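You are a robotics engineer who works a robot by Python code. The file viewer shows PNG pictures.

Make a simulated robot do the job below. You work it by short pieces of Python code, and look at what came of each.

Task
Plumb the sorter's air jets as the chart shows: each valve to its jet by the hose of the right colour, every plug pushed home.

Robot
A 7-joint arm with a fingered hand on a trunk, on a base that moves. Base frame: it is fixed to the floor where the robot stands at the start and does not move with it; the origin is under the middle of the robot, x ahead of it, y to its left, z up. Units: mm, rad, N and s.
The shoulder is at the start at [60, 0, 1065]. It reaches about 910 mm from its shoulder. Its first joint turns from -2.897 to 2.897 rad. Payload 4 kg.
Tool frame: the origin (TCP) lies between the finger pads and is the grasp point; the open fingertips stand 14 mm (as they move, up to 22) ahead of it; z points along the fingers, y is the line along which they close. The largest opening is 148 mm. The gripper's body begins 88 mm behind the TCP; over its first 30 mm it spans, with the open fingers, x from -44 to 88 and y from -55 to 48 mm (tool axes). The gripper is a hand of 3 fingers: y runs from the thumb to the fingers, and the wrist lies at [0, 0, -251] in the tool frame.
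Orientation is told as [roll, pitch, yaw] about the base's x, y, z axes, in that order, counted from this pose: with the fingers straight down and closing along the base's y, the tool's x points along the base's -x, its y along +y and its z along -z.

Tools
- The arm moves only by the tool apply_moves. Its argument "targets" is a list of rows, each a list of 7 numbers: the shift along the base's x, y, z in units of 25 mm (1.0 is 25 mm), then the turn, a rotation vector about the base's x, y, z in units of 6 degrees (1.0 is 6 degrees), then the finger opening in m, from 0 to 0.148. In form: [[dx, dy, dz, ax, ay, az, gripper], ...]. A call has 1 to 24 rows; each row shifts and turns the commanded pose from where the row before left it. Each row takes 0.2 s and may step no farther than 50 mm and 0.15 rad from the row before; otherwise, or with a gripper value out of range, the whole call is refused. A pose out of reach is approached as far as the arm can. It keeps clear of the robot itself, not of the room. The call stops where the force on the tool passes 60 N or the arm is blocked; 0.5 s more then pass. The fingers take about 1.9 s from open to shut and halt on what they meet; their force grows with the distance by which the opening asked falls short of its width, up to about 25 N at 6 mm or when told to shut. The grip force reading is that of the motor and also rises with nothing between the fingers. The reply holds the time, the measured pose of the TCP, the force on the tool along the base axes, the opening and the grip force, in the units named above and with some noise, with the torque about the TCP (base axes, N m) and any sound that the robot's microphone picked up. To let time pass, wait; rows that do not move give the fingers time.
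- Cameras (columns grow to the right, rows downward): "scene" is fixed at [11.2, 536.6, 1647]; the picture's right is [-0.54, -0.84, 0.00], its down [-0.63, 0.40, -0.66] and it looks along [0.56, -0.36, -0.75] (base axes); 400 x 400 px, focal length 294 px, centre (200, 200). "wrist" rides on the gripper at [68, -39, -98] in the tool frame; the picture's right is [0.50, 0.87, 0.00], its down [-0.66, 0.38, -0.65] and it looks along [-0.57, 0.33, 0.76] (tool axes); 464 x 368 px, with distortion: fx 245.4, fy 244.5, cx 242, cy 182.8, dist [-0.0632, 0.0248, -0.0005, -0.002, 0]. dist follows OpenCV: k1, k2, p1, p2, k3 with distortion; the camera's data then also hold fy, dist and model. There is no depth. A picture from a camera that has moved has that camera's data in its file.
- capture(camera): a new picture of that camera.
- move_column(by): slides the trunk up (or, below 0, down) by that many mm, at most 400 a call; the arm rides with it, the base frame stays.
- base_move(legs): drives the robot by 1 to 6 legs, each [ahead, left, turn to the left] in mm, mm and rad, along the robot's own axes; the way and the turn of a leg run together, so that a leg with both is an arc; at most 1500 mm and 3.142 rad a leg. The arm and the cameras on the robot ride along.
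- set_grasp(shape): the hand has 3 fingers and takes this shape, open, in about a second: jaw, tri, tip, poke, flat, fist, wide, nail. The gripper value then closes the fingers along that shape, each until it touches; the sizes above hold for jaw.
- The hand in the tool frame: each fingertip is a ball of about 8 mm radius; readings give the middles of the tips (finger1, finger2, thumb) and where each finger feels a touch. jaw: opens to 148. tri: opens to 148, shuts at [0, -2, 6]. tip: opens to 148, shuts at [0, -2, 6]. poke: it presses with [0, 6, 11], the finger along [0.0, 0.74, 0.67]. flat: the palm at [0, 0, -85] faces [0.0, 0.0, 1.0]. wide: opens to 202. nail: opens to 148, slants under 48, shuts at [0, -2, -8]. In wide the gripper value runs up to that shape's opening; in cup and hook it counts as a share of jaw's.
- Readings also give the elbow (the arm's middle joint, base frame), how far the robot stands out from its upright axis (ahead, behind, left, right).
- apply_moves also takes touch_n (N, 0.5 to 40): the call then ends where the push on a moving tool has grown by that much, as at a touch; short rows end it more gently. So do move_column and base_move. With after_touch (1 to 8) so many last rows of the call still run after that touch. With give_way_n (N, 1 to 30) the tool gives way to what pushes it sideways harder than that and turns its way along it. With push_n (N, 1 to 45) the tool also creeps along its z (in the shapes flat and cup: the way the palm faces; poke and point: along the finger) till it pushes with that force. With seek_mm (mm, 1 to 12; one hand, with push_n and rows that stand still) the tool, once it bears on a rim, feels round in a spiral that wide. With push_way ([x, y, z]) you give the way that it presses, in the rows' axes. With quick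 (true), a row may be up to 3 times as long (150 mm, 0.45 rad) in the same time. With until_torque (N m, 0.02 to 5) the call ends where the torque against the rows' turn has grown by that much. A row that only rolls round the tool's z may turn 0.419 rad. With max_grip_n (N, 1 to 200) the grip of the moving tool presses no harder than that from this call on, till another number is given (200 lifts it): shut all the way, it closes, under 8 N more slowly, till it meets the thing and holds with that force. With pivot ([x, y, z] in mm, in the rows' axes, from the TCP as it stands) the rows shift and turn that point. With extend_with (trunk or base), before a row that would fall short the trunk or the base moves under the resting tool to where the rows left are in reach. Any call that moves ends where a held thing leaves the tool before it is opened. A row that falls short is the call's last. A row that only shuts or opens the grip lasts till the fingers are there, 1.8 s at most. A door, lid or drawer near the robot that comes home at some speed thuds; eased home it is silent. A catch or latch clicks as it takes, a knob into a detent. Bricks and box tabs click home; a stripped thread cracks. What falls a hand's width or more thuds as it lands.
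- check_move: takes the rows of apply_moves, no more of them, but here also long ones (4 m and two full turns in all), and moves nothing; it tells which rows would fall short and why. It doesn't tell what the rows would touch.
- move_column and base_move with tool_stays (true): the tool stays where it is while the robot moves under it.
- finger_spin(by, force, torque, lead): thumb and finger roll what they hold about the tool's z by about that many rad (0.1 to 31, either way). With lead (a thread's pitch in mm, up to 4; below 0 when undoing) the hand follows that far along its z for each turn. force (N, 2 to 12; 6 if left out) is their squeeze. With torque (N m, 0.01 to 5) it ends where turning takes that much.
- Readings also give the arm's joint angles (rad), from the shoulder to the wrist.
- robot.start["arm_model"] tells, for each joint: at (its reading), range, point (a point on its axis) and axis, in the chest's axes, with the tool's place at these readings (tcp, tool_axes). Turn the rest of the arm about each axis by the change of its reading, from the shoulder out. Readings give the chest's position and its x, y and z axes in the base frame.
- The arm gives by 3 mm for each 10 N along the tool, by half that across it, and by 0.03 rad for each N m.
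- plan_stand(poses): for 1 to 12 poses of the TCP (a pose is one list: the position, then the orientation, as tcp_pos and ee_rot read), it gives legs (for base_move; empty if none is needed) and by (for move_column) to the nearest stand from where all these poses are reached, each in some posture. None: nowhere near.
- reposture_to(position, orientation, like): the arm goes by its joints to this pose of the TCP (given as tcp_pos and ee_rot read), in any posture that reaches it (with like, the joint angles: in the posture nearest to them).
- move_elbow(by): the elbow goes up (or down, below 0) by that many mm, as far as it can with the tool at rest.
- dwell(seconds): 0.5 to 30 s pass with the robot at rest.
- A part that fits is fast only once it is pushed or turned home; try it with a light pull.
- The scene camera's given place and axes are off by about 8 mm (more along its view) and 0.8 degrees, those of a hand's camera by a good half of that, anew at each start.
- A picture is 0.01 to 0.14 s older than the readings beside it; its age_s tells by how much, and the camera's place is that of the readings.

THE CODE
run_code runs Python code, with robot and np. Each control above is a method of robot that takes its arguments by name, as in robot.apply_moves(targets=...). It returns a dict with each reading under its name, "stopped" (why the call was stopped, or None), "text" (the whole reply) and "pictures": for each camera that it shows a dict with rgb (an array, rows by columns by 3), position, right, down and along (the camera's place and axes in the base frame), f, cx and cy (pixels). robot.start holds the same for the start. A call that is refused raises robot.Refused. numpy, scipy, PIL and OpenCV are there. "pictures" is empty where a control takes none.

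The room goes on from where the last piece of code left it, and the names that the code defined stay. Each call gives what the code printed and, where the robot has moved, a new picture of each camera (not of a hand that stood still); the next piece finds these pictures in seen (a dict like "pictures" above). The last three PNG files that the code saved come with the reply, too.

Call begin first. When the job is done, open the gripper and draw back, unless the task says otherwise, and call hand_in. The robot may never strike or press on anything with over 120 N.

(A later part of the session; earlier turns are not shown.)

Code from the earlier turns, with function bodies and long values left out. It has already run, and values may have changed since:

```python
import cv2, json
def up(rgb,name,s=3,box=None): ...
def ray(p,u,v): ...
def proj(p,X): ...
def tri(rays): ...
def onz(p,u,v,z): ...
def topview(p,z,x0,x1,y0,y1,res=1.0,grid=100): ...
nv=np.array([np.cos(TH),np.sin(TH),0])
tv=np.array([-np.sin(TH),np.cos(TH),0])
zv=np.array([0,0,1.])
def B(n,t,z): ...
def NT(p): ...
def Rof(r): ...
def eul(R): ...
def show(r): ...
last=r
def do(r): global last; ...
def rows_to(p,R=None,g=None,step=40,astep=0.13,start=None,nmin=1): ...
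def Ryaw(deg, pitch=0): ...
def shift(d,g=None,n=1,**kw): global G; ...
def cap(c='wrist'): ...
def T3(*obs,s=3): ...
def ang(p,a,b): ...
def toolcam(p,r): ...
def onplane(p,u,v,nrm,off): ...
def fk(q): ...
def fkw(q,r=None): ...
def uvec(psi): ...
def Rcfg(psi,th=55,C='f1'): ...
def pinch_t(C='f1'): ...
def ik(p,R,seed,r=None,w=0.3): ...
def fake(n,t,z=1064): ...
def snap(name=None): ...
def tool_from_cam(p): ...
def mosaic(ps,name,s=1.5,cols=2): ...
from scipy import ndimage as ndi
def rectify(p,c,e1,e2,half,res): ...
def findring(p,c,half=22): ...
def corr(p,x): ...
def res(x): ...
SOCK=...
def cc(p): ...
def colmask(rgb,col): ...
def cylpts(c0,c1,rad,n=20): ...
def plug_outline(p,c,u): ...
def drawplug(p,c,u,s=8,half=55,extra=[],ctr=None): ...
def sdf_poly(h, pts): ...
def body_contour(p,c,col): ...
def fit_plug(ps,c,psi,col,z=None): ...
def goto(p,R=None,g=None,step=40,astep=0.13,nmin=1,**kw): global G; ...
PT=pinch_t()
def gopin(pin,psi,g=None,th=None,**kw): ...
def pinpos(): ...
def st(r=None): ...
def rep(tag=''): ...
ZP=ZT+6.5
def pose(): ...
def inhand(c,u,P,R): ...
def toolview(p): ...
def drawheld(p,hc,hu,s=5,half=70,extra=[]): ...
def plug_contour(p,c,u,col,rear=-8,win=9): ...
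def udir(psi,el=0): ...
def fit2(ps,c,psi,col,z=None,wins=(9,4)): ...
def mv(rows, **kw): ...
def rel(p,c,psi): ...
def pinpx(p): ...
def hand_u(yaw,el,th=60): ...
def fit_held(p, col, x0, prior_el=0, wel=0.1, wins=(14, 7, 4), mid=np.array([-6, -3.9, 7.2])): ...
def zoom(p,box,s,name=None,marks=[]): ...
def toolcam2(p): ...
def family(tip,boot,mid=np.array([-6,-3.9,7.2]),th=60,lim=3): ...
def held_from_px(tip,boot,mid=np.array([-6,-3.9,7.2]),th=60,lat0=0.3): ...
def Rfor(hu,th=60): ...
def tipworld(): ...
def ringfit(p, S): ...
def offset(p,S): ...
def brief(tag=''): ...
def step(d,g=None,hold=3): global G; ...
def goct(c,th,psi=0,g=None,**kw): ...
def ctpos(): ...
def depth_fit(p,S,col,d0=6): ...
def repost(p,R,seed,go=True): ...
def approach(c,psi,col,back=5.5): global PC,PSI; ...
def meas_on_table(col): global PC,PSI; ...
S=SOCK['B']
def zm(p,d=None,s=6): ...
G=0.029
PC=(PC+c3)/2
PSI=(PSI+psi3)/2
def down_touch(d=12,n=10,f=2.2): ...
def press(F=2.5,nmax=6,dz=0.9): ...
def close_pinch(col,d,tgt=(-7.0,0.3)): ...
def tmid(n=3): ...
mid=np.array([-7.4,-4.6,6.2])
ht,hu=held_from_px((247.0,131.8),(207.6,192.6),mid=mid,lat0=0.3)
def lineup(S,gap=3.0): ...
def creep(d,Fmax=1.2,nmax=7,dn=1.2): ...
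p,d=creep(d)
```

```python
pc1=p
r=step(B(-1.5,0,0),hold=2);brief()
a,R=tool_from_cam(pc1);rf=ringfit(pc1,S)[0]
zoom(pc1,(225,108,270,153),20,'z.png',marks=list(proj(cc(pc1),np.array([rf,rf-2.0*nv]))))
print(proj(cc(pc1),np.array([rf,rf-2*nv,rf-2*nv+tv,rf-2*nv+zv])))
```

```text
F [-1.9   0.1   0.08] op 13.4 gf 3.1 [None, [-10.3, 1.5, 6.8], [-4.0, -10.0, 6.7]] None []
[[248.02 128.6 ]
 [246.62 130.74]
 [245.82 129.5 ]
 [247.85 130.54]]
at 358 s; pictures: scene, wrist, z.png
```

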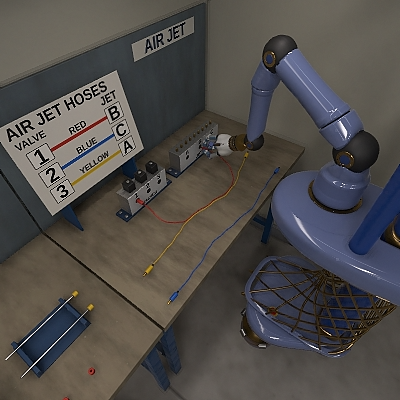

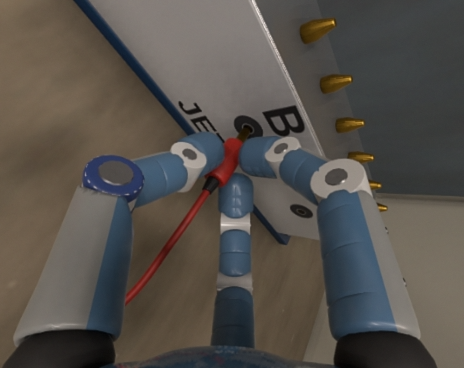

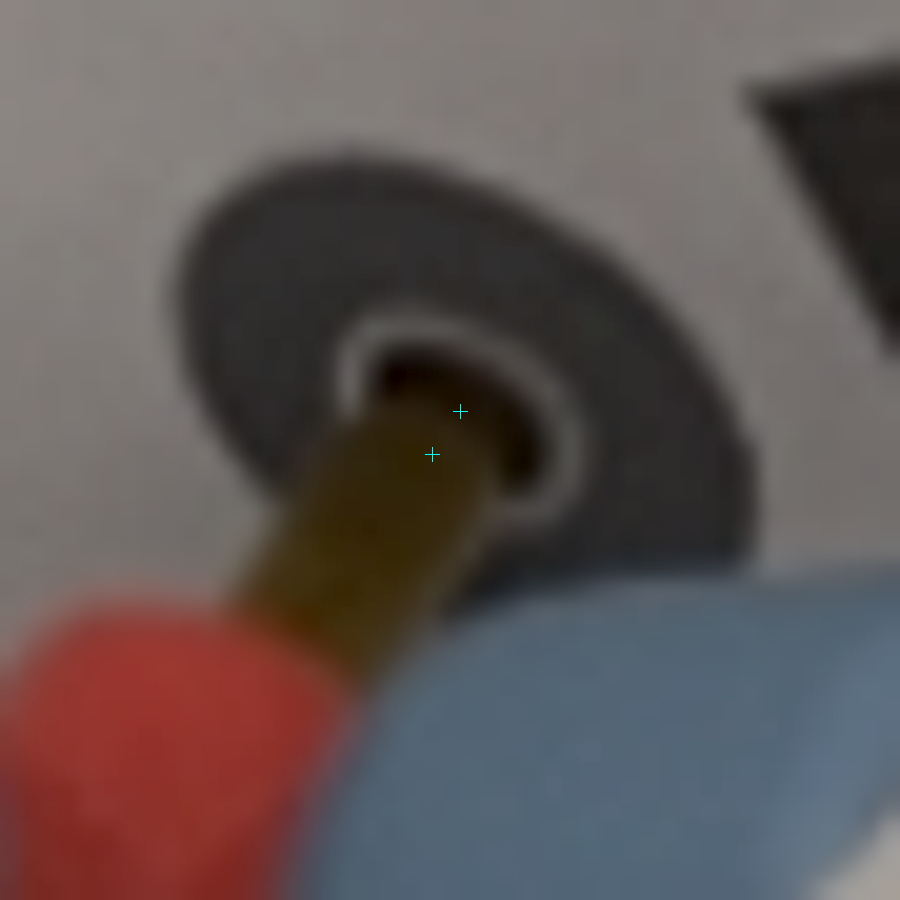

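```python
def tip_on_face(p,px,back=2.0):
    rf=ringfit(p,S)[0];o,dr=ray(cc(p),*px);X=o+dr*((rf@nv-back-o@nv)/(dr@nv));return X,NT(rf-X)
X,e=tip_on_face(pc1,(245.25,131.9));print(e)
a,R=tool_from_cam(pc1);ht_old=ht.copy();ht=R.T@(X-a);print(ht-ht_old)
r=step(B(-2,0,0),hold=2);brief();p=cap();d=offset(p,S)
r=step(B(0,d[1],d[2]),hold=2);brief();p=cap();d=offset(p,S);print(pinpx(p))
up(zm(p,d,8),'z.png',1)
```

```text
[2.  0.7 1.6]
[-1.32 -0.45  1.51]
 F [0.03 0.05 0.31] op 14.8 gf 2.9 [None, [-11.6, 1.5, 5.7], [-4.3, -9.5, 7.1]] None []
ring (array([ 824.2 , -344.16,  840.48]), 60) tip->hole (gap,t,z) [ 1.88  0.03 -0.11]
 F [-0.33 -0.16 -0.09] op 14.8 gf 3.2 [None, [-11.2, 1.8, 6.6], [-3.8, -9.4, 7.5]] None []
ring (array([ 824.2 , -344.41,  841.03]), 72) tip->hole (gap,t,z) [2.02 0.91 0.85]
[244.36 132.04 112.  ]
at 360 s; pictures: scene, wrist, z.png
```

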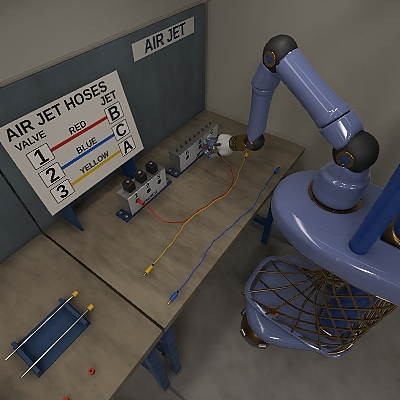

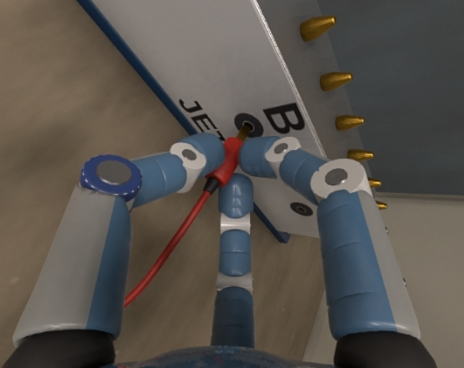

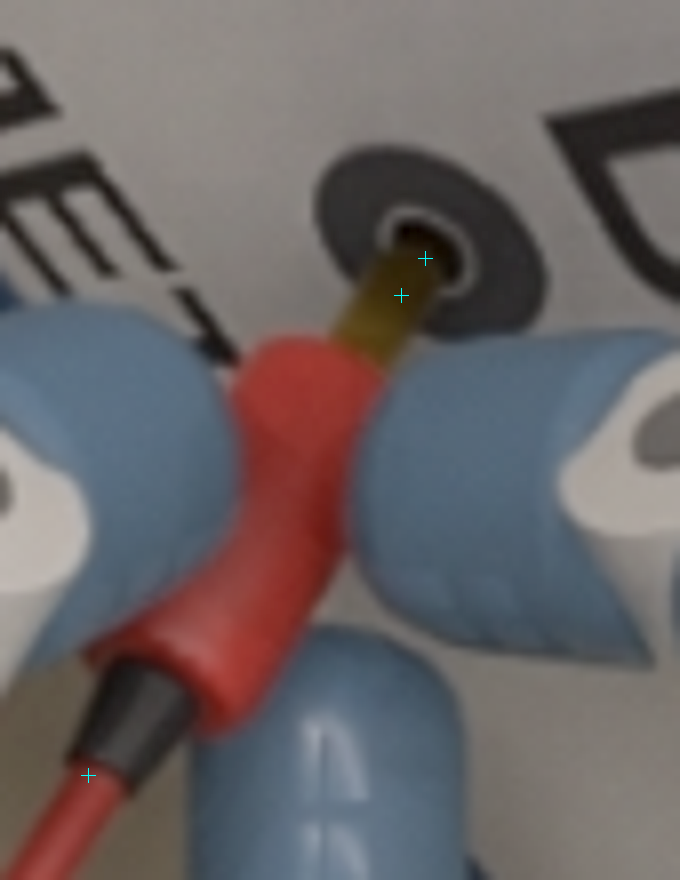

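```python
ht=ht+1.0*hu
r=step(B(0.3,0.8,0.9),hold=2);brief();p=cap();d=offset(p,S)
p,d=creep(d,Fmax=1.2,dn=1.0)
```

```text
F [-0.01  0.08 -0.46] op 15.0 gf 3.3 [None, [-9.5, 1.7, 5.9], [-4.9, -10.0, 6.1]] None []
ring (array([ 824.2 , -343.9 ,  841.45]), 66) tip->hole (gap,t,z) [0.95 0.35 0.73]
0 F [ 0.14 -0.15  0.01] op 15.0 gf 3.4 [None, [-9.9, 1.3, 5.9], [-3.3, -9.7, 5.3]] None []
ring (array([ 824.2 , -343.75,  841.38]), 62) tip->hole (gap,t,z) [-0.35  0.18  0.36]
1 F [-0.01  0.04 -0.41] op 15.0 gf 3.0 [None, [-9.7, 1.9, 5.3], [-3.8, -10.0, 6.1]] None []
ring (array([ 824.2 , -343.08,  842.77]), 55) tip->hole (gap,t,z) [-2.44  0.18  1.8 ]
2 F [-0.3  -0.34 -0.32] op 15.0 gf 3.0 [None, [-10.6, 2.2, 5.7], [-3.7, -9.6, 5.2]] None []
ring (array([ 824.2 , -344.34,  839.63]), 55) tip->hole (gap,t,z) [-1.17 -1.57 -1.06]
3 F [-0.34 -0.14 -0.25] op 15.0 gf 2.5 [None, [-9.9, 1.1, 5.9], [-3.3, -9.9, 5.5]] None []
ring (array([ 824.2 , -343.7 ,  842.39]), 56) tip->hole (gap,t,z) [-3.6   0.44  0.41]
4 F [-1.37 -0.17 -0.41] op 15.1 gf 3.3 [None, [-9.8, 2.1, 5.1], [-4.0, -9.5, 6.2]] None []
ring (array([ 824.2 , -344.96,  841.75]), 52) tip->hole (gap,t,z) [-3.02 -0.3  -1.07]
at 365 s; pictures: scene, wrist, m.png
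```

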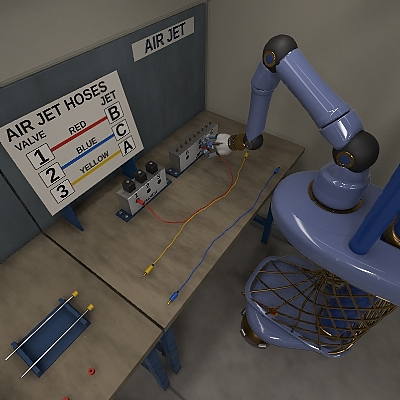

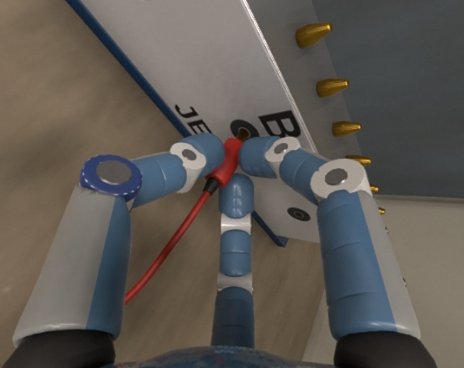

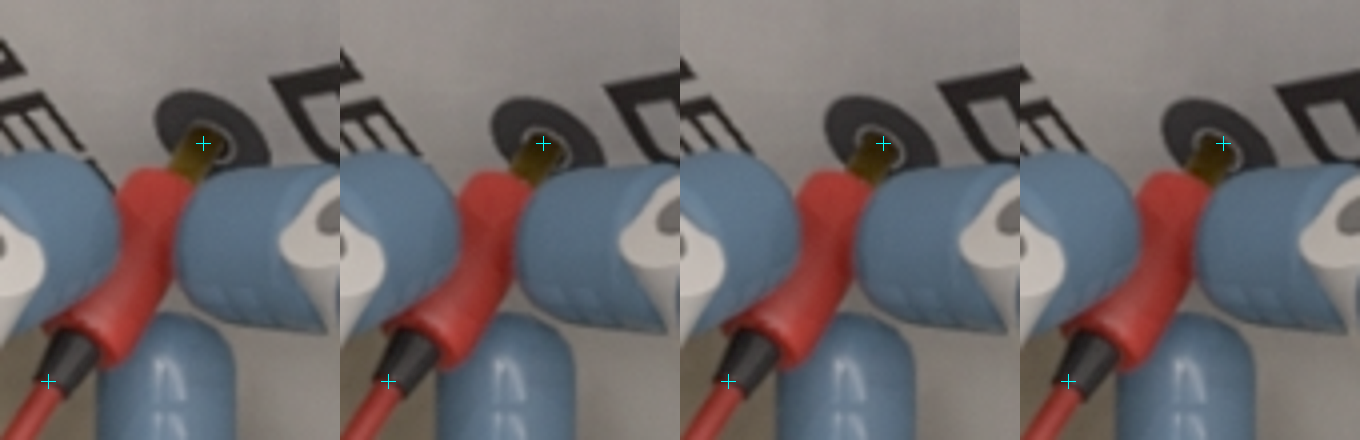

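```python
def bootpx(p):
    g=np.asarray(p['rgb']).astype(float)[170:215,190:235];sat=(g.max(2)-g.min(2))/(g.max(2)+1)
    ref=np.median(np.asarray(p['rgb']).astype(float).mean(2))
    m=ndi.binary_opening((g.mean(2)<0.62*ref)&(sat<0.22),iterations=2);lab,n=ndi.label(m)
    if n==0: return None
    sz=ndi.sum(m,lab,range(1,n+1));yy,xx=np.nonzero(lab==1+np.argmax(sz));return np.array([xx.mean()+190.5,yy.mean()+170.5,len(xx)])
def seat(Fmax=4.3,nmax=6):
    global last
    r=do(robot.apply_moves(targets=[[0,0,0,0,0,0,G]]*3,max_grip_n=5));brief('cap5');ims=[]
    b0=bootpx(cap());print(b0)
    for i in range(nmax):
        r=step(B(1.1,0,-0.25),hold=3);brief(i);p=cap();d=offset(p,S);b=bootpx(p);print(b);ims.append(zm(p,None,4))
        F=NT(r['mean force'])
        if r['stopped'] or -F[0]>Fmax or (b is not None and b0 is not None and b[1]-b0[1]>3.5): break
    mosaic(ims[-4:],'m.png',1,cols=4);return p,d
p,d=seat()
```

```text
cap5 F [-1.47 -0.51 -0.08] op 15.1 gf 3.2 [None, [-9.4, 2.3, 6.0], [-4.2, -9.5, 5.7]] None []
[212.22 186.01  95.  ]
0 F [-2.16 -0.09 -0.05] op 15.0 gf 5.0 [None, [-9.9, 1.2, 6.2], [-3.3, -10.1, 6.2]] None []
ring (array([ 824.2 , -343.88,  840.1 ]), 53) tip->hole (gap,t,z) [-4.7  -0.46 -0.43]
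[211.52 186.19 100.  ]
1 F [-2.19  0.01  0.15] op 14.2 gf 5.2 [None, [-10.5, 2.5, 6.1], [-3.6, -10.2, 6.1]] None []
ring (array([ 824.2 , -343.89,  840.17]), 55) tip->hole (gap,t,z) [-4.66 -0.36 -0.36]
[212.33 185.84  93.  ]
2 F [-3.33 -0.48  0.25] op 14.2 gf 5.1 [None, [-10.0, 2.1, 6.1], [-3.7, -10.4, 5.2]] None []
ring (array([ 824.2 , -343.76,  841.56]), 53) tip->hole (gap,t,z) [-6.41 -0.68  0.93]
[211.74 186.04 105.  ]
3 F [-5.11  0.05  0.55] op 14.2 gf 4.8 [None, [-9.7, 1.9, 5.9], [-4.9, -9.6, 5.4]] None []
ring (array([ 824.2 , -344.82,  841.63]), 51) tip->hole (gap,t,z) [-6.68 -0.91  0.71]
[210.66 186.39 101.  ]
at 370 s; pictures: scene, wrist, m.png
```

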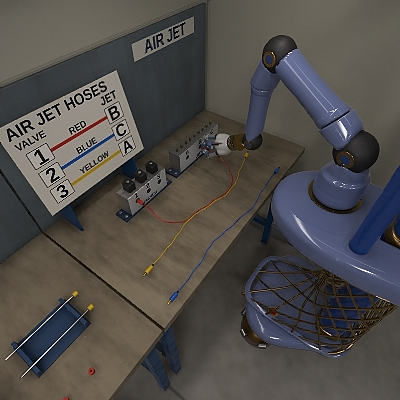

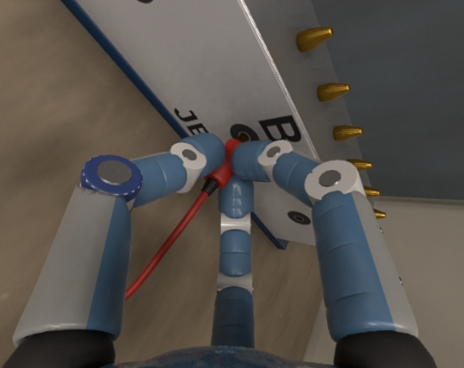

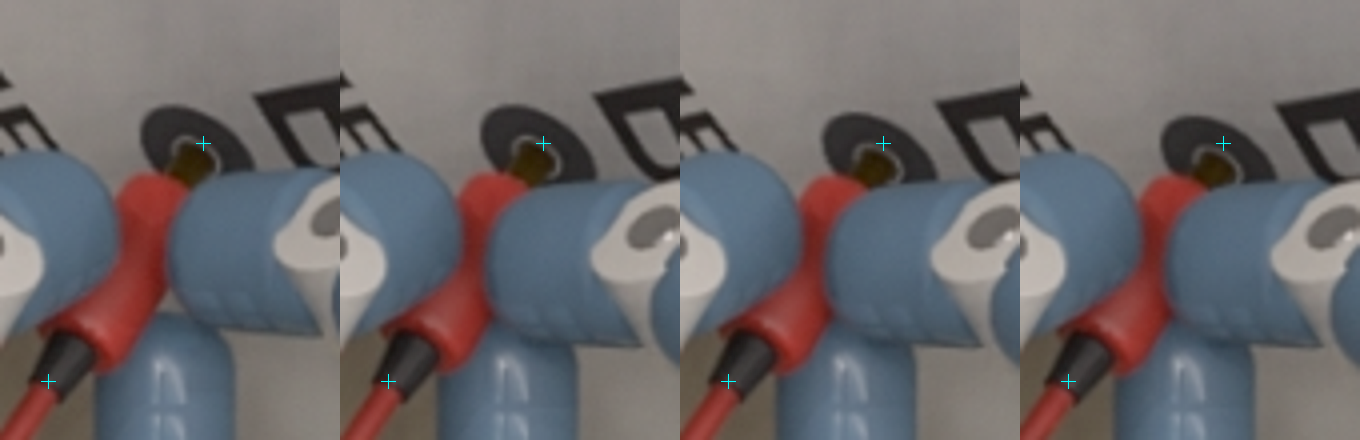

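```python
def regrasp(S,col):
    r=step(B(-1.2,0,0),hold=2);brief('unload')
    r=step(B(0,0,0),g=0.021,hold=4);brief('21')
    r=step(B(-2,0,0),g=0.031,hold=4);brief('31')
    p=snap();x,c,u=depth_fit(p,S,col);print('depth,yaw,el',x);ims=[drawplug(p,c,u,s=5,half=60)]
    if not (2<x[0]<10): mosaic(ims,'m.png',1);return None
    rf=ringfit(p,S);Sx=S if rf is None else (S+rf[0])/2
    tgt=Sx-(14-6+28-8)*nv
    r=goct(tgt-1.5*nv+3.5*zv,70,step=8,astep=0.06)
    r=goct(tgt,80,step=8,astep=0.06);p=snap();e=tgt-ctpos();print('err',NT(e),NT(last['mean force']) if 'mean force' in last else '')
    x,c,u=depth_fit(p,S,col);print('depth,yaw,el',x);ims.append(drawplug(p,c,u,s=5,half=60));mosaic(ims,'m.png',1)
    return e
e=regrasp(S,'red')
```

```text
unload F [-4.62 -0.1   0.26] op 14.2 gf 5.4 [None, [-10.0, 1.2, 5.9], [-4.0, -10.2, 5.5]] None []
21 F [-0.4  -0.18  0.  ] op 20.6 gf 0.0 None None []
31 F [-0.39 -0.37 -0.01] op 29.2 gf 0.1 None None []
depth,yaw,el [ 2.18 -8.12 -6.59]
err [ 1.88 -0.32  0.51] [ 0.14  0.11 -0.12]
depth,yaw,el [ 3.92 -5.4   0.06]
at 377 s; pictures: scene, wrist, m.png
```

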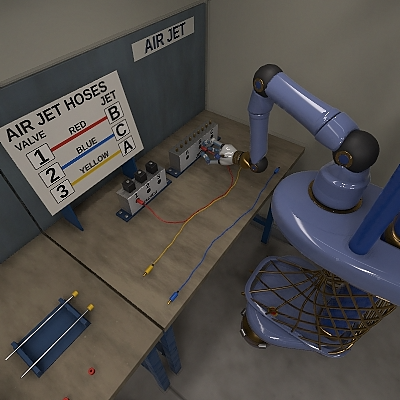

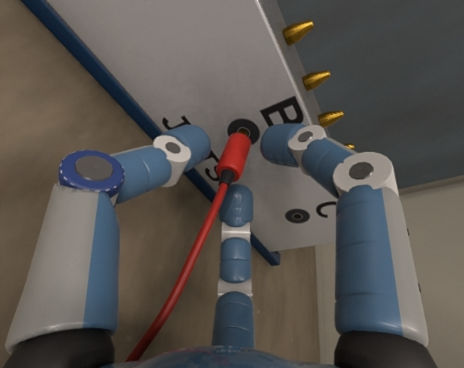

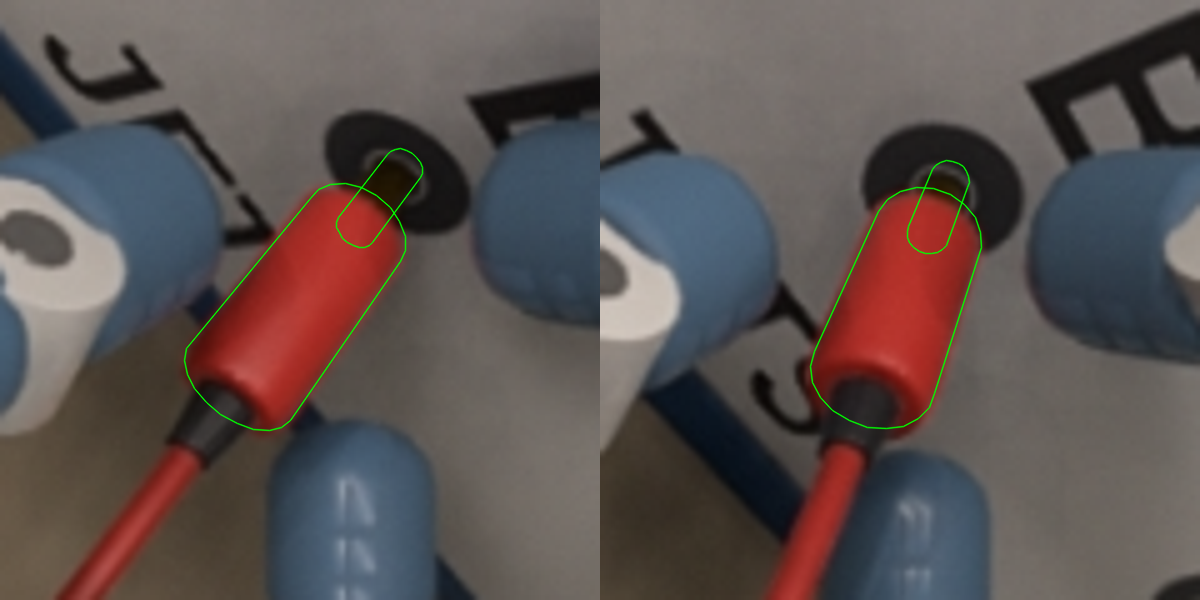

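```python
def pushhome(S,col,e):
    global G
    e=NT(e);r=step(B(0,e[1]+0.3,e[2]),hold=1)
    r=do(robot.apply_moves(targets=[[0,0,0,0,0,0,0.018]]*4,max_grip_n=200));G=0.018;brief('18')
    r=step(B(0,0,0),g=0.011,hold=4);r=step(B(0,0,0),g=0.0,hold=5);brief('shut')
    t=last.get('touch')
    if not t or any(x is None for x in t): print('not 3 touches');return
    snapd=False
    for i in range(18):
        F=NT(last['mean force']);lat=np.clip(F[1:]*0.12,-0.6,0.6)*(np.abs(F[1:])>1.5)
        r=step(B(1.5 if not snapd else 1.2,*lat));brief('%d n=%.1f'%(i,NT(ctpos())[0]))
        snapd=snapd or 'snap' in r['text'] or 'click' in r['text']
        F=-NT(r['mean force'])[0]
        if (snapd and F>15.5) or F>24 or r['stopped'] or NT(ctpos())[0]>NT(S)[0]-14: break
    for i in range(9):
        F=NT(last['mean force'])[0]
        if F>1.5: break
        r=step(B(-max(1.0,min(3.0,-F*0.3)),0,0))
    brief('pull n=%.1f'%(NT(ctpos())[0]))
    r=step(B(0,0,0),g=0.032,hold=5)
    p=snap();x,c,u=depth_fit(p,S,col,d0=13);print('snap',snapd,x);ims=[drawplug(p,c,u,s=5,half=60)]
    r=goct(ctpos()-10*nv+9*zv,58,step=8,astep=0.06)
    p=snap();x,c,u=depth_fit(p,S,col,d0=13);print(x);ims.append(zoom(p,(180,80,300,200),5))
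    mosaic(ims,'m.png',1)
pushhome(S,'red',e)
```

```text
18 F [0.05 0.04 0.13] op 17.3 gf 0.0 None None []
shut F [0.48 0.24 0.35] op 14.7 gf 18.0 [[5.0, 2.2, 4.8], [-7.4, 3.8, 5.0], [-0.7, -8.3, 4.4]] None []
0 n=794.1 F [-2.82  0.53  0.93] op 15.1 gf 24.5 [[4.7, 1.8, 3.7], [-6.5, 4.2, 3.4], [-0.9, -8.4, 3.7]] None []
1 n=795.8 F [-5.24  0.91  0.92] op 15.2 gf 25.2 [[4.7, 1.8, 4.4], [-6.9, 4.3, 3.1], [-1.0, -7.3, 3.3]] None []
2 n=797.5 F [-4.37  0.67  0.81] op 15.2 gf 24.8 [[5.3, 1.8, 3.3], [-6.9, 3.5, 2.8], [-0.3, -8.3, 3.8]] None []
3 n=798.4 F [-6.72  1.38  0.81] op 15.7 gf 25.1 [[5.2, 1.7, 3.6], [-6.9, 3.2, 3.3], [-1.6, -8.3, 4.0]] None []
4 n=798.4 F [-9.16  1.7   0.6 ] op 16.4 gf 25.0 [[5.0, 2.2, 4.3], [-6.9, 3.2, 2.6], [-0.3, -8.0, 4.1]] None []
5 n=799.6 F [-10.02   1.34   0.85] op 16.6 gf 24.8 [[5.4, 1.8, 4.3], [-7.2, 2.1, 4.0], [-0.8, -8.5, 3.8]] None []
6 n=800.0 F [-10.75   1.45   0.96] op 16.6 gf 24.9 [[5.6, 1.6, 4.8], [-6.9, 3.9, 3.0], [-1.2, -7.2, 4.0]] None []
7 n=801.0 F [-13.37   1.56   1.13] op 16.6 gf 25.1 [[5.6, 2.2, 4.1], [-7.4, 2.0, 3.3], [-0.9, -8.5, 3.9]] None []
8 n=802.6 F [-14.47   2.18   1.39] op 16.6 gf 24.5 [[5.8, 2.4, 3.9], [-7.0, 3.4, 2.8], [-0.8, -8.3, 4.1]] None []
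9 n=803.0 F [-14.86   2.55   3.37] op 16.7 gf 24.9 [[4.9, 2.4, 4.2], [-7.2, 2.5, 2.2], [-1.1, -7.9, 4.1]] None []
10 n=805.6 F [-12.52   2.57   1.89] op 17.0 gf 24.9 [[5.3, 2.4, 4.7], [-7.1, 3.5, 2.6], [-0.8, -8.2, 4.4]] None ['heard: snap']
11 n=806.0 F [-14.01   2.11   1.48] op 17.7 gf 25.0 [[4.8, 2.6, 4.1], [-6.7, 2.9, 3.4], [-1.1, -7.7, 3.8]] None []
12 n=805.5 F [-16.32   1.11   1.96] op 17.6 gf 24.8 [[4.7, 1.7, 4.5], [-7.0, 3.0, 3.0], [-1.8, -7.9, 4.5]] None []
pull n=804.5 F [ 3.22 -0.51  0.81] op 16.0 gf 24.4 [[4.7, 2.5, 4.5], [-7.0, 2.8, 2.6], [-0.7, -7.9, 3.8]] None []
snap True [14.29 -6.09 -5.14]
[ 12.88  -8.24 -12.7 ]
at 411 s; pictures: scene, wrist, m.png
```

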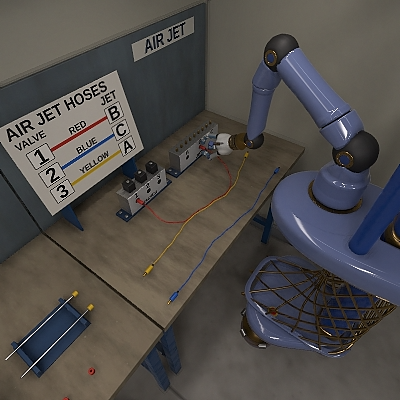

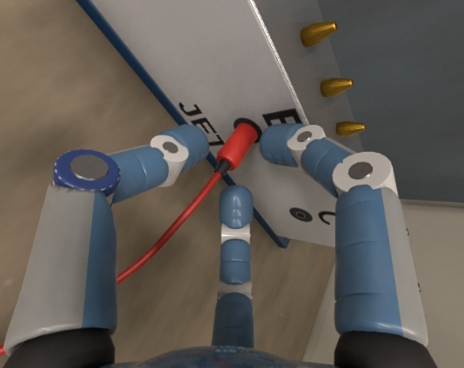

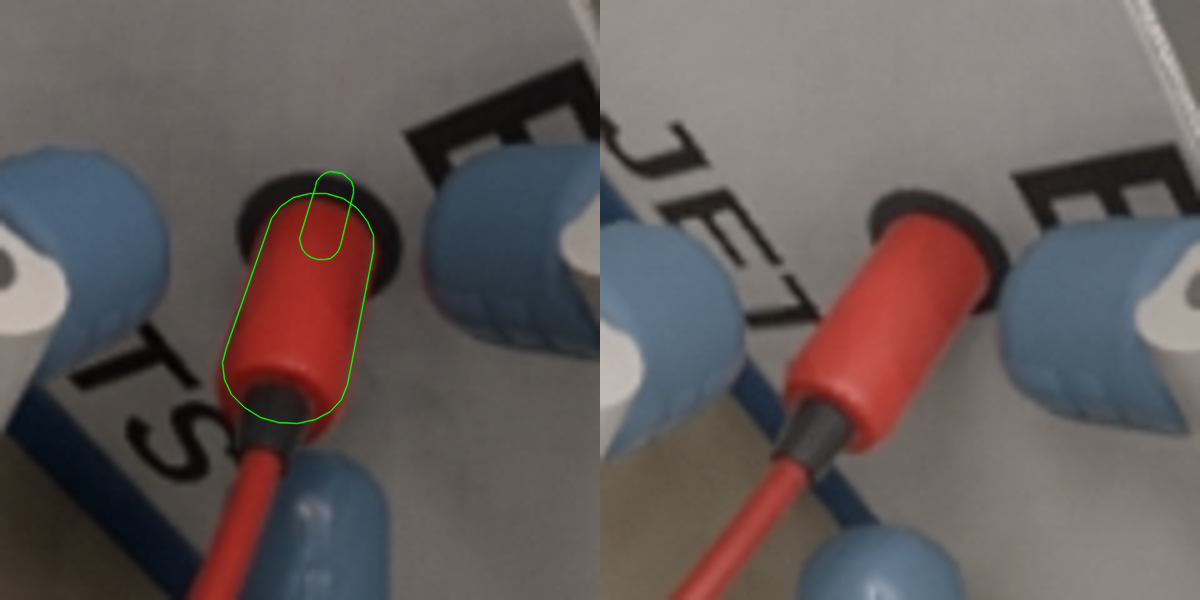

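```python
r=shift(B(-15,0,25),n=3);r=gopin(B(745,-345,930),0,g=0.07,step=25)
r=gopin(B(655,-430,880),-80,step=25);r=step([0,0,0]);p=snap();st();print(last['joint angles'])
def findplug(p,col,near,rad=80):
    m=colmask(p['rgb'],col)>0.5;sc=245/np.linalg.norm(near-p['position']);k=int(9*sc)|1
    m=cv2.morphologyEx(m.astype(np.uint8),cv2.MORPH_OPEN,cv2.getStructuringElement(cv2.MORPH_ELLIPSE,(k,k)));lab,n=ndi.label(m)
    cs=[onz(cc(p),x+.5,y+.5,ZP) for y,x in ndi.center_of_mass(m,lab,range(1,n+1))];print([NT(c) for c in cs])
    return min(cs,key=lambda c:np.linalg.norm(c-near))
c0=findplug(p,'yel',B(661,-484,ZP))
c2,psi2,e=fit2([p],c0,-85,'yel',z=ZP,wins=(8,5,3));print(NT(c2),psi2,e)
up(drawplug(p,c2,uvec(psi2),s=6,half=50),'m.png',1)
up(cap('scene')['rgb'],'s.png',4,(90,110,320,320))
```

```text
t 416.9 stop None pin [ 655.74 -428.09  880.83] psi -79.3 th 60.2 roll -0.5 F [-0.29  0.12  0.59] T [-0.01  0.    0.04] op 68.2 gf 0.0 tips [[36.7, 20.7, 5.7], [-36.9, 22.5, 6.3], [-0.7, -42.9, 6.0]]
[-0.075, 0.874, 0.065, 2.08, 1.59, -1.094, 0.843]
[array([ 656.  , -470.99,  786.5 ])]
[ 655.27 -469.44  786.5 ] -73.51634196853126 0.514421912300636
at 417 s; pictures: scene, wrist, m.png, s.png
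```

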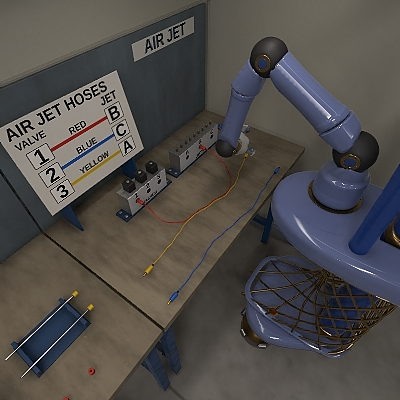

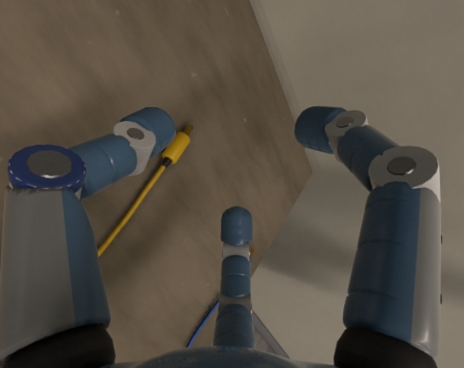

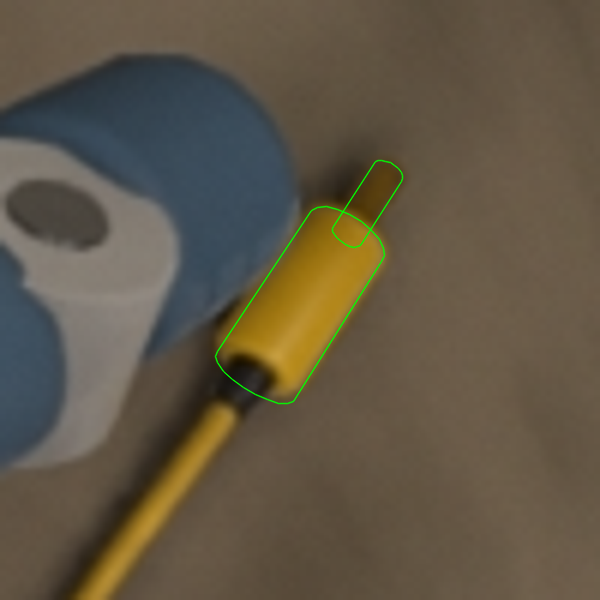

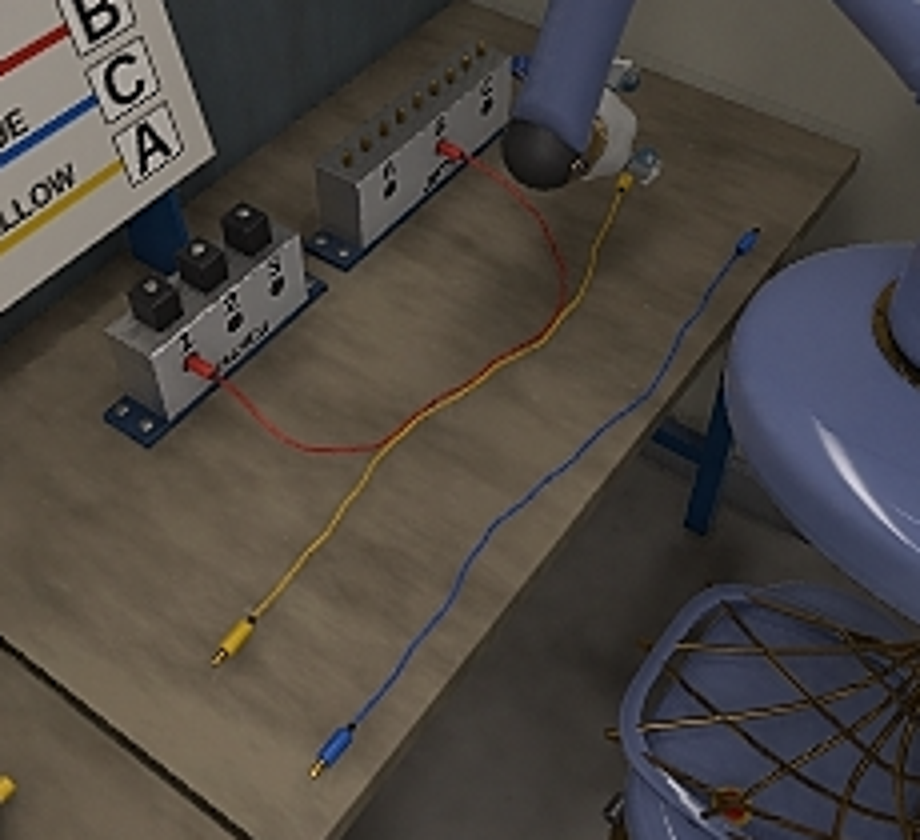

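```python
def straddle(c,psi,col):
    global PC,PSI,G
    r=gopin(c-7*uvec(psi)+60*zv,psi,g=0.05,step=25)
    r=gopin(c-7*uvec(psi)+24*zv,psi,step=15);p=snap()
    c2,psi2,e=fit2([p],c,psi,col,z=ZP,wins=(14,8,4));print('fit',NT(c2),psi2,e)
    ims=[drawplug(p,c2,uvec(psi2),s=5,half=60)]
    r=do(robot.apply_moves(targets=[[0,0,0,0,0,0,0.030]]*3,max_grip_n=3));G=0.030
    r=gopin(c2-7*uvec(psi2)+13*zv,psi2);r=step([0,0,0],hold=2);p=snap()
    c3,psi3,e=fit2([p],c2,psi2,col,z=ZP,wins=(6,4));print('fit',NT(c3),psi3,e,'rel',rel(p,c3,psi3))
    PC=(c2+c3)/2;PSI=(psi2+psi3)/2
    e_=PC-7*uvec(PSI)-pinpos();r=shift([e_[0],e_[1],-3],n=2)
    r=down_touch(9,8);st()
    p,d=meas_on_table(col);ims.append(drawplug(p,PC,uvec(PSI),s=5,half=60));mosaic(ims,'m.png',1)
    return d
d=straddle(c2,psi2,'yel')
```

```text
fit [ 658.39 -470.1   786.5 ] -78.47639091784193 1.1299689052333488
fit [ 657.23 -470.66  786.5 ] -73.48890318062126 1.122692537160951 rel [-6.29  2.31 12.87]
t 426.2 stop None pin [ 656.72 -463.61  791.69] psi -78.3 th 59.7 roll -0.0 F [-0.25 -0.32  1.3 ] T [-0.05 -0.01 -0.01] op 30.4 gf 0.1 tips [[19.5, 12.2, 5.9], [-19.5, 13.1, 6.3], [0.4, -24.2, 5.9]]
   > touch: [-, -, [-5.7, -26.1, 14.6]]
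table 779.8 fit [ 658.49 -470.13  786.35] -80.4 1.43 rel [-6.08 -0.55  5.45]
at 427 s; pictures: scene, wrist, m.png
```

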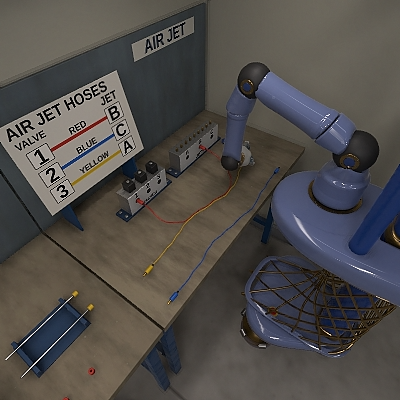

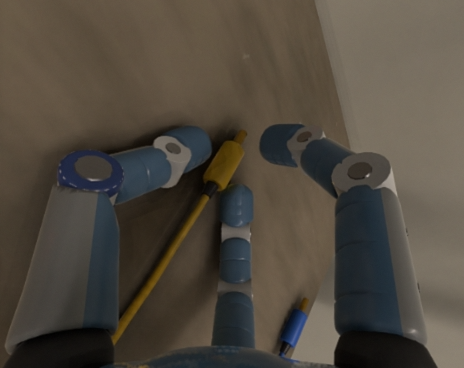

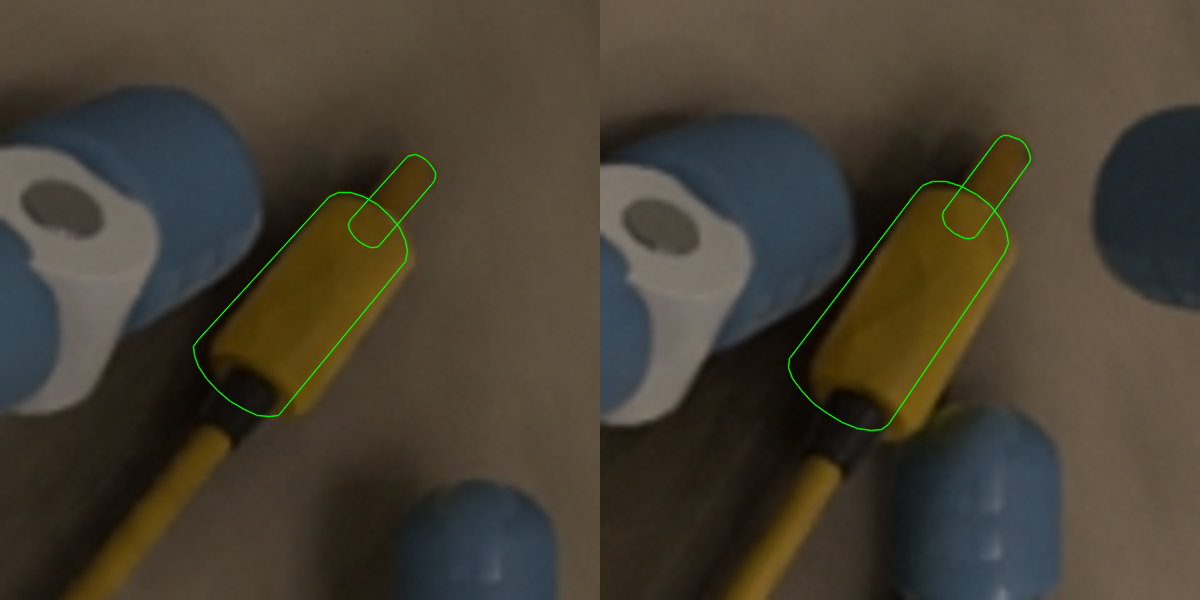

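```python
p=cap()
def zoomb(p,box,s,name=None,marks=[]):
    q=dict(p);rgb=np.asarray(p['rgb']).astype(float);ref=np.percentile(rgb[box[1]:box[3],box[0]:box[2]],99)
    q['rgb']=np.clip(rgb*220/ref,0,255);return zoom(q,box,s,name,marks)
zoomb(p,(190,110,270,210),10,'z.png');
```

```text
at 427 s; pictures: z.png
```

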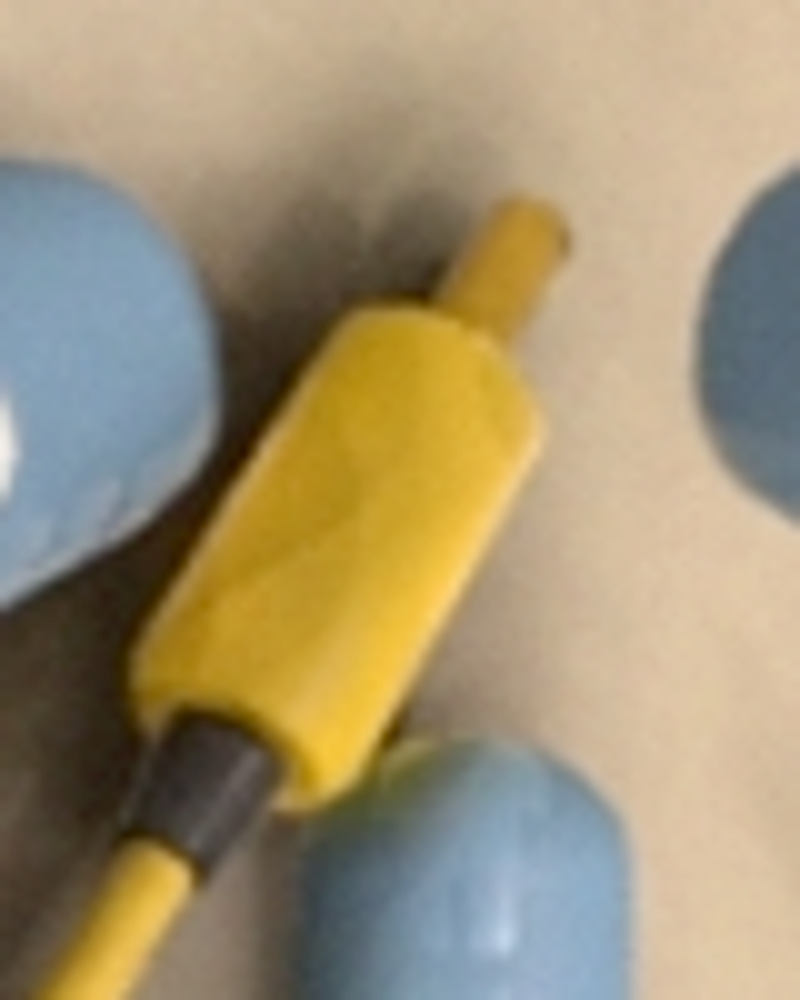

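```python
def manual(p,tip,boot,z=786.4):
    global PC,PSI
    a=onz(cc(p),*tip,z);b=onz(cc(p),*boot,z);u=(a-b)/np.linalg.norm(a-b)
    PC=(a-25.7*u+b+22*u)/2;PSI=np.degrees(np.arctan2(u@tv,u@nv));d=rel(p,PC,PSI)
    print('len',round(np.linalg.norm(a-b),1),NT(PC),round(PSI,1),'rel',d);return d
d=manual(p,(242.7,133.8),(206.2,195.8))
def close_pinch(col,d,tgt=(-7.0,0.0)):
    u=uvec(PSI);l=np.cross(zv,u)
    P,R=pose();pin=P+R@PT+(tgt[0]-d[0])*u+(tgt[1]-d[1])*l+1.0*zv
    r=gopin(pin,PSI,nmin=2);r=step([0,0,0],hold=1)
    r=step([0,0,0],g=0.022,hold=4);brief('22')
    r=step([0,0,0],hold=3);press(1.5)
    ims=[zoomb(cap(),(176,100,296,220),4)]
    r=step([0,0,0],g=0.017,hold=4);brief('17');r=step([0,0,0],hold=3);press(2.0)
    r=step([0,0,0],g=0.0125,hold=5);brief('12.5');r=step([0,0,0],hold=3);press(2.5);p=snap();st()
    ims.append(zoomb(p,(176,100,296,220),4))
    r=step(5*zv,hold=2);r=step(7*zv,hold=2);p=snap();st()
    ims.append(zoomb(p,(176,100,296,220),4));mosaic(ims,'m.png',1,cols=3)
close_pinch('yel',d)
```

```text
len 48.3 [ 656.57 -471.63  786.4 ] -75.3 rel [-7.07  2.23  5.4 ]
22 F [-0.17  0.13  0.03] op 22.4 gf 0.1 None None []
press z=789.2 F [ 0.62 -0.05  4.77] op 21.4 gf 0.1 [None, [-36.5, 14.2, -3.6], [-5.0, -20.1, 14.9]] None []
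17 F [0.1  0.09 1.75] op 15.5 gf 1.0 [None, [-10.4, 2.4, 5.2], [-3.6, -12.4, 9.5]] None []
press z=787.7 F [ 0.21 -0.22  3.54] op 16.8 gf 0.9 [None, [-10.0, 1.7, 6.5], [-4.8, -14.7, 12.4]] None []
12.5 F [0.62 0.14 2.9 ] op 15.4 gf 2.8 [None, [-8.8, 2.2, 5.9], [-3.7, -13.4, 9.3]] None []
press z=787.4 F [0.85 0.28 2.55] op 15.4 gf 2.8 [None, [-9.4, 1.8, 6.1], [-3.8, -12.8, 10.1]] None []
t 440.5 stop None pin [ 655.5  -465.75  787.42] psi -75.5 th 60.3 roll 0.0 F [ 0.66 -0.02  3.14] T [-0.   -0.09  0.02] op 15.4 gf 3.3 tips [[9.3, 4.4, 3.5], [-13.1, 7.5, 4.8], [0.5, -15.1, 4.8]]
   > touch: [-, [-9.2, 2.5, 5.9], [-4.0, -12.3, 9.9]]
t 442.6 stop None pin [ 655.5  -465.14  799.22] psi -75.5 th 60.2 roll 0.2 F [ 0.15  0.31 -0.01] T [0.04 0.02 0.  ] op 15.5 gf 3.0 tips [[9.3, 4.4, 3.5], [-13.1, 7.5, 4.8], [0.5, -15.1, 4.8]]
   > touch: [-, [-9.9, 1.8, 5.4], [-3.9, -11.4, 5.7]]
at 443 s; pictures: scene, wrist, m.png
```

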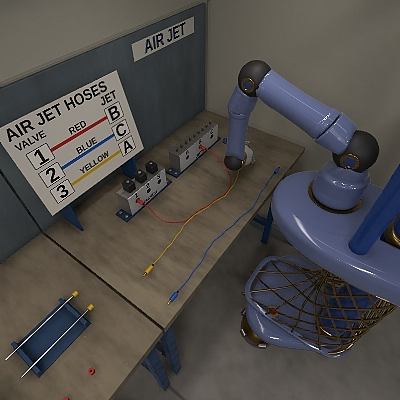

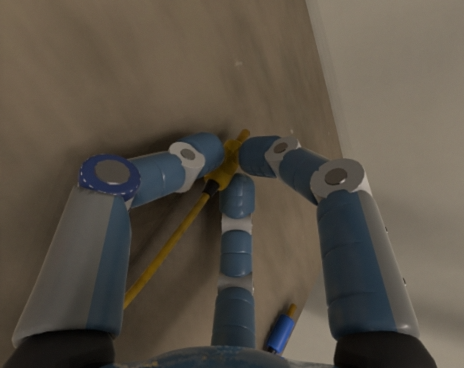

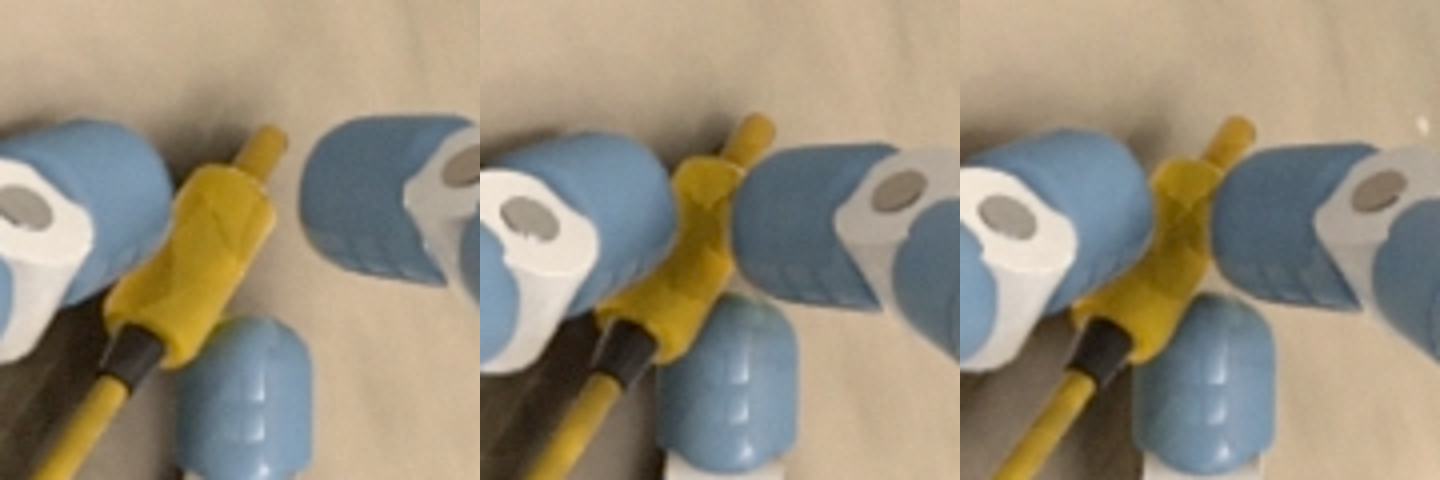

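```python
S=SOCK['A']
def carry(wps):
    for n,t,z,psi in wps:
        r=gopin(B(n,t,z),psi,step=14,astep=0.08);brief(str((n,t,z,psi)))
        t_=r.get('touch')
        if r['stopped'] or not t_ or t_[1] is None: return False
    return True
ok=carry([(660,-440,850,-65),(690,-350,880,-35),(745,-262,875,-5),(767,-255,844,0)])
if ok: mid=tmid()
p=snap();st();print(mid)
zoomb(p,(190,95,275,210),10,'z.png');
up(cap('scene')['rgb'],'s.png',4,(90,110,320,320))
```

```text
(660, -440, 850, -65) F [ 0.01 -0.54 -0.2 ] op 14.9 gf 2.4 [None, [-10.6, 2.0, 6.0], [-3.4, -11.2, 6.4]] None []
(690, -350, 880, -35) F [-0.19  0.07  0.  ] op 14.9 gf 3.0 [None, [-10.2, 0.7, 6.2], [-4.1, -10.8, 6.2]] None []
(745, -262, 875, -5) F [0.48 0.14 0.3 ] op 15.0 gf 3.1 [None, [-10.1, 1.8, 5.8], [-3.9, -11.4, 6.0]] None []
(767, -255, 844, 0) F [ 0.47 -0.18  0.3 ] op 15.0 gf 2.9 [None, [-10.3, 1.8, 6.2], [-3.7, -11.2, 6.1]] None []
t 451.3 stop None pin [ 767.8  -253.26  842.71] psi -0.1 th 59.9 roll -0.1 F [ 0.04 -0.26 -0.31] T [ 0.01 -0.01 -0.02] op 14.9 gf 3.4 tips [[9.3, 4.4, 3.5], [-12.1, 6.9, 5.7], [0.4, -15.4, 5.8]]
   > touch: [-, [-10.4, 1.3, 6.0], [-4.0, -11.3, 5.6]]
[-7.12 -5.23  5.65]
at 451 s; pictures: scene, wrist, z.png, s.png
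```

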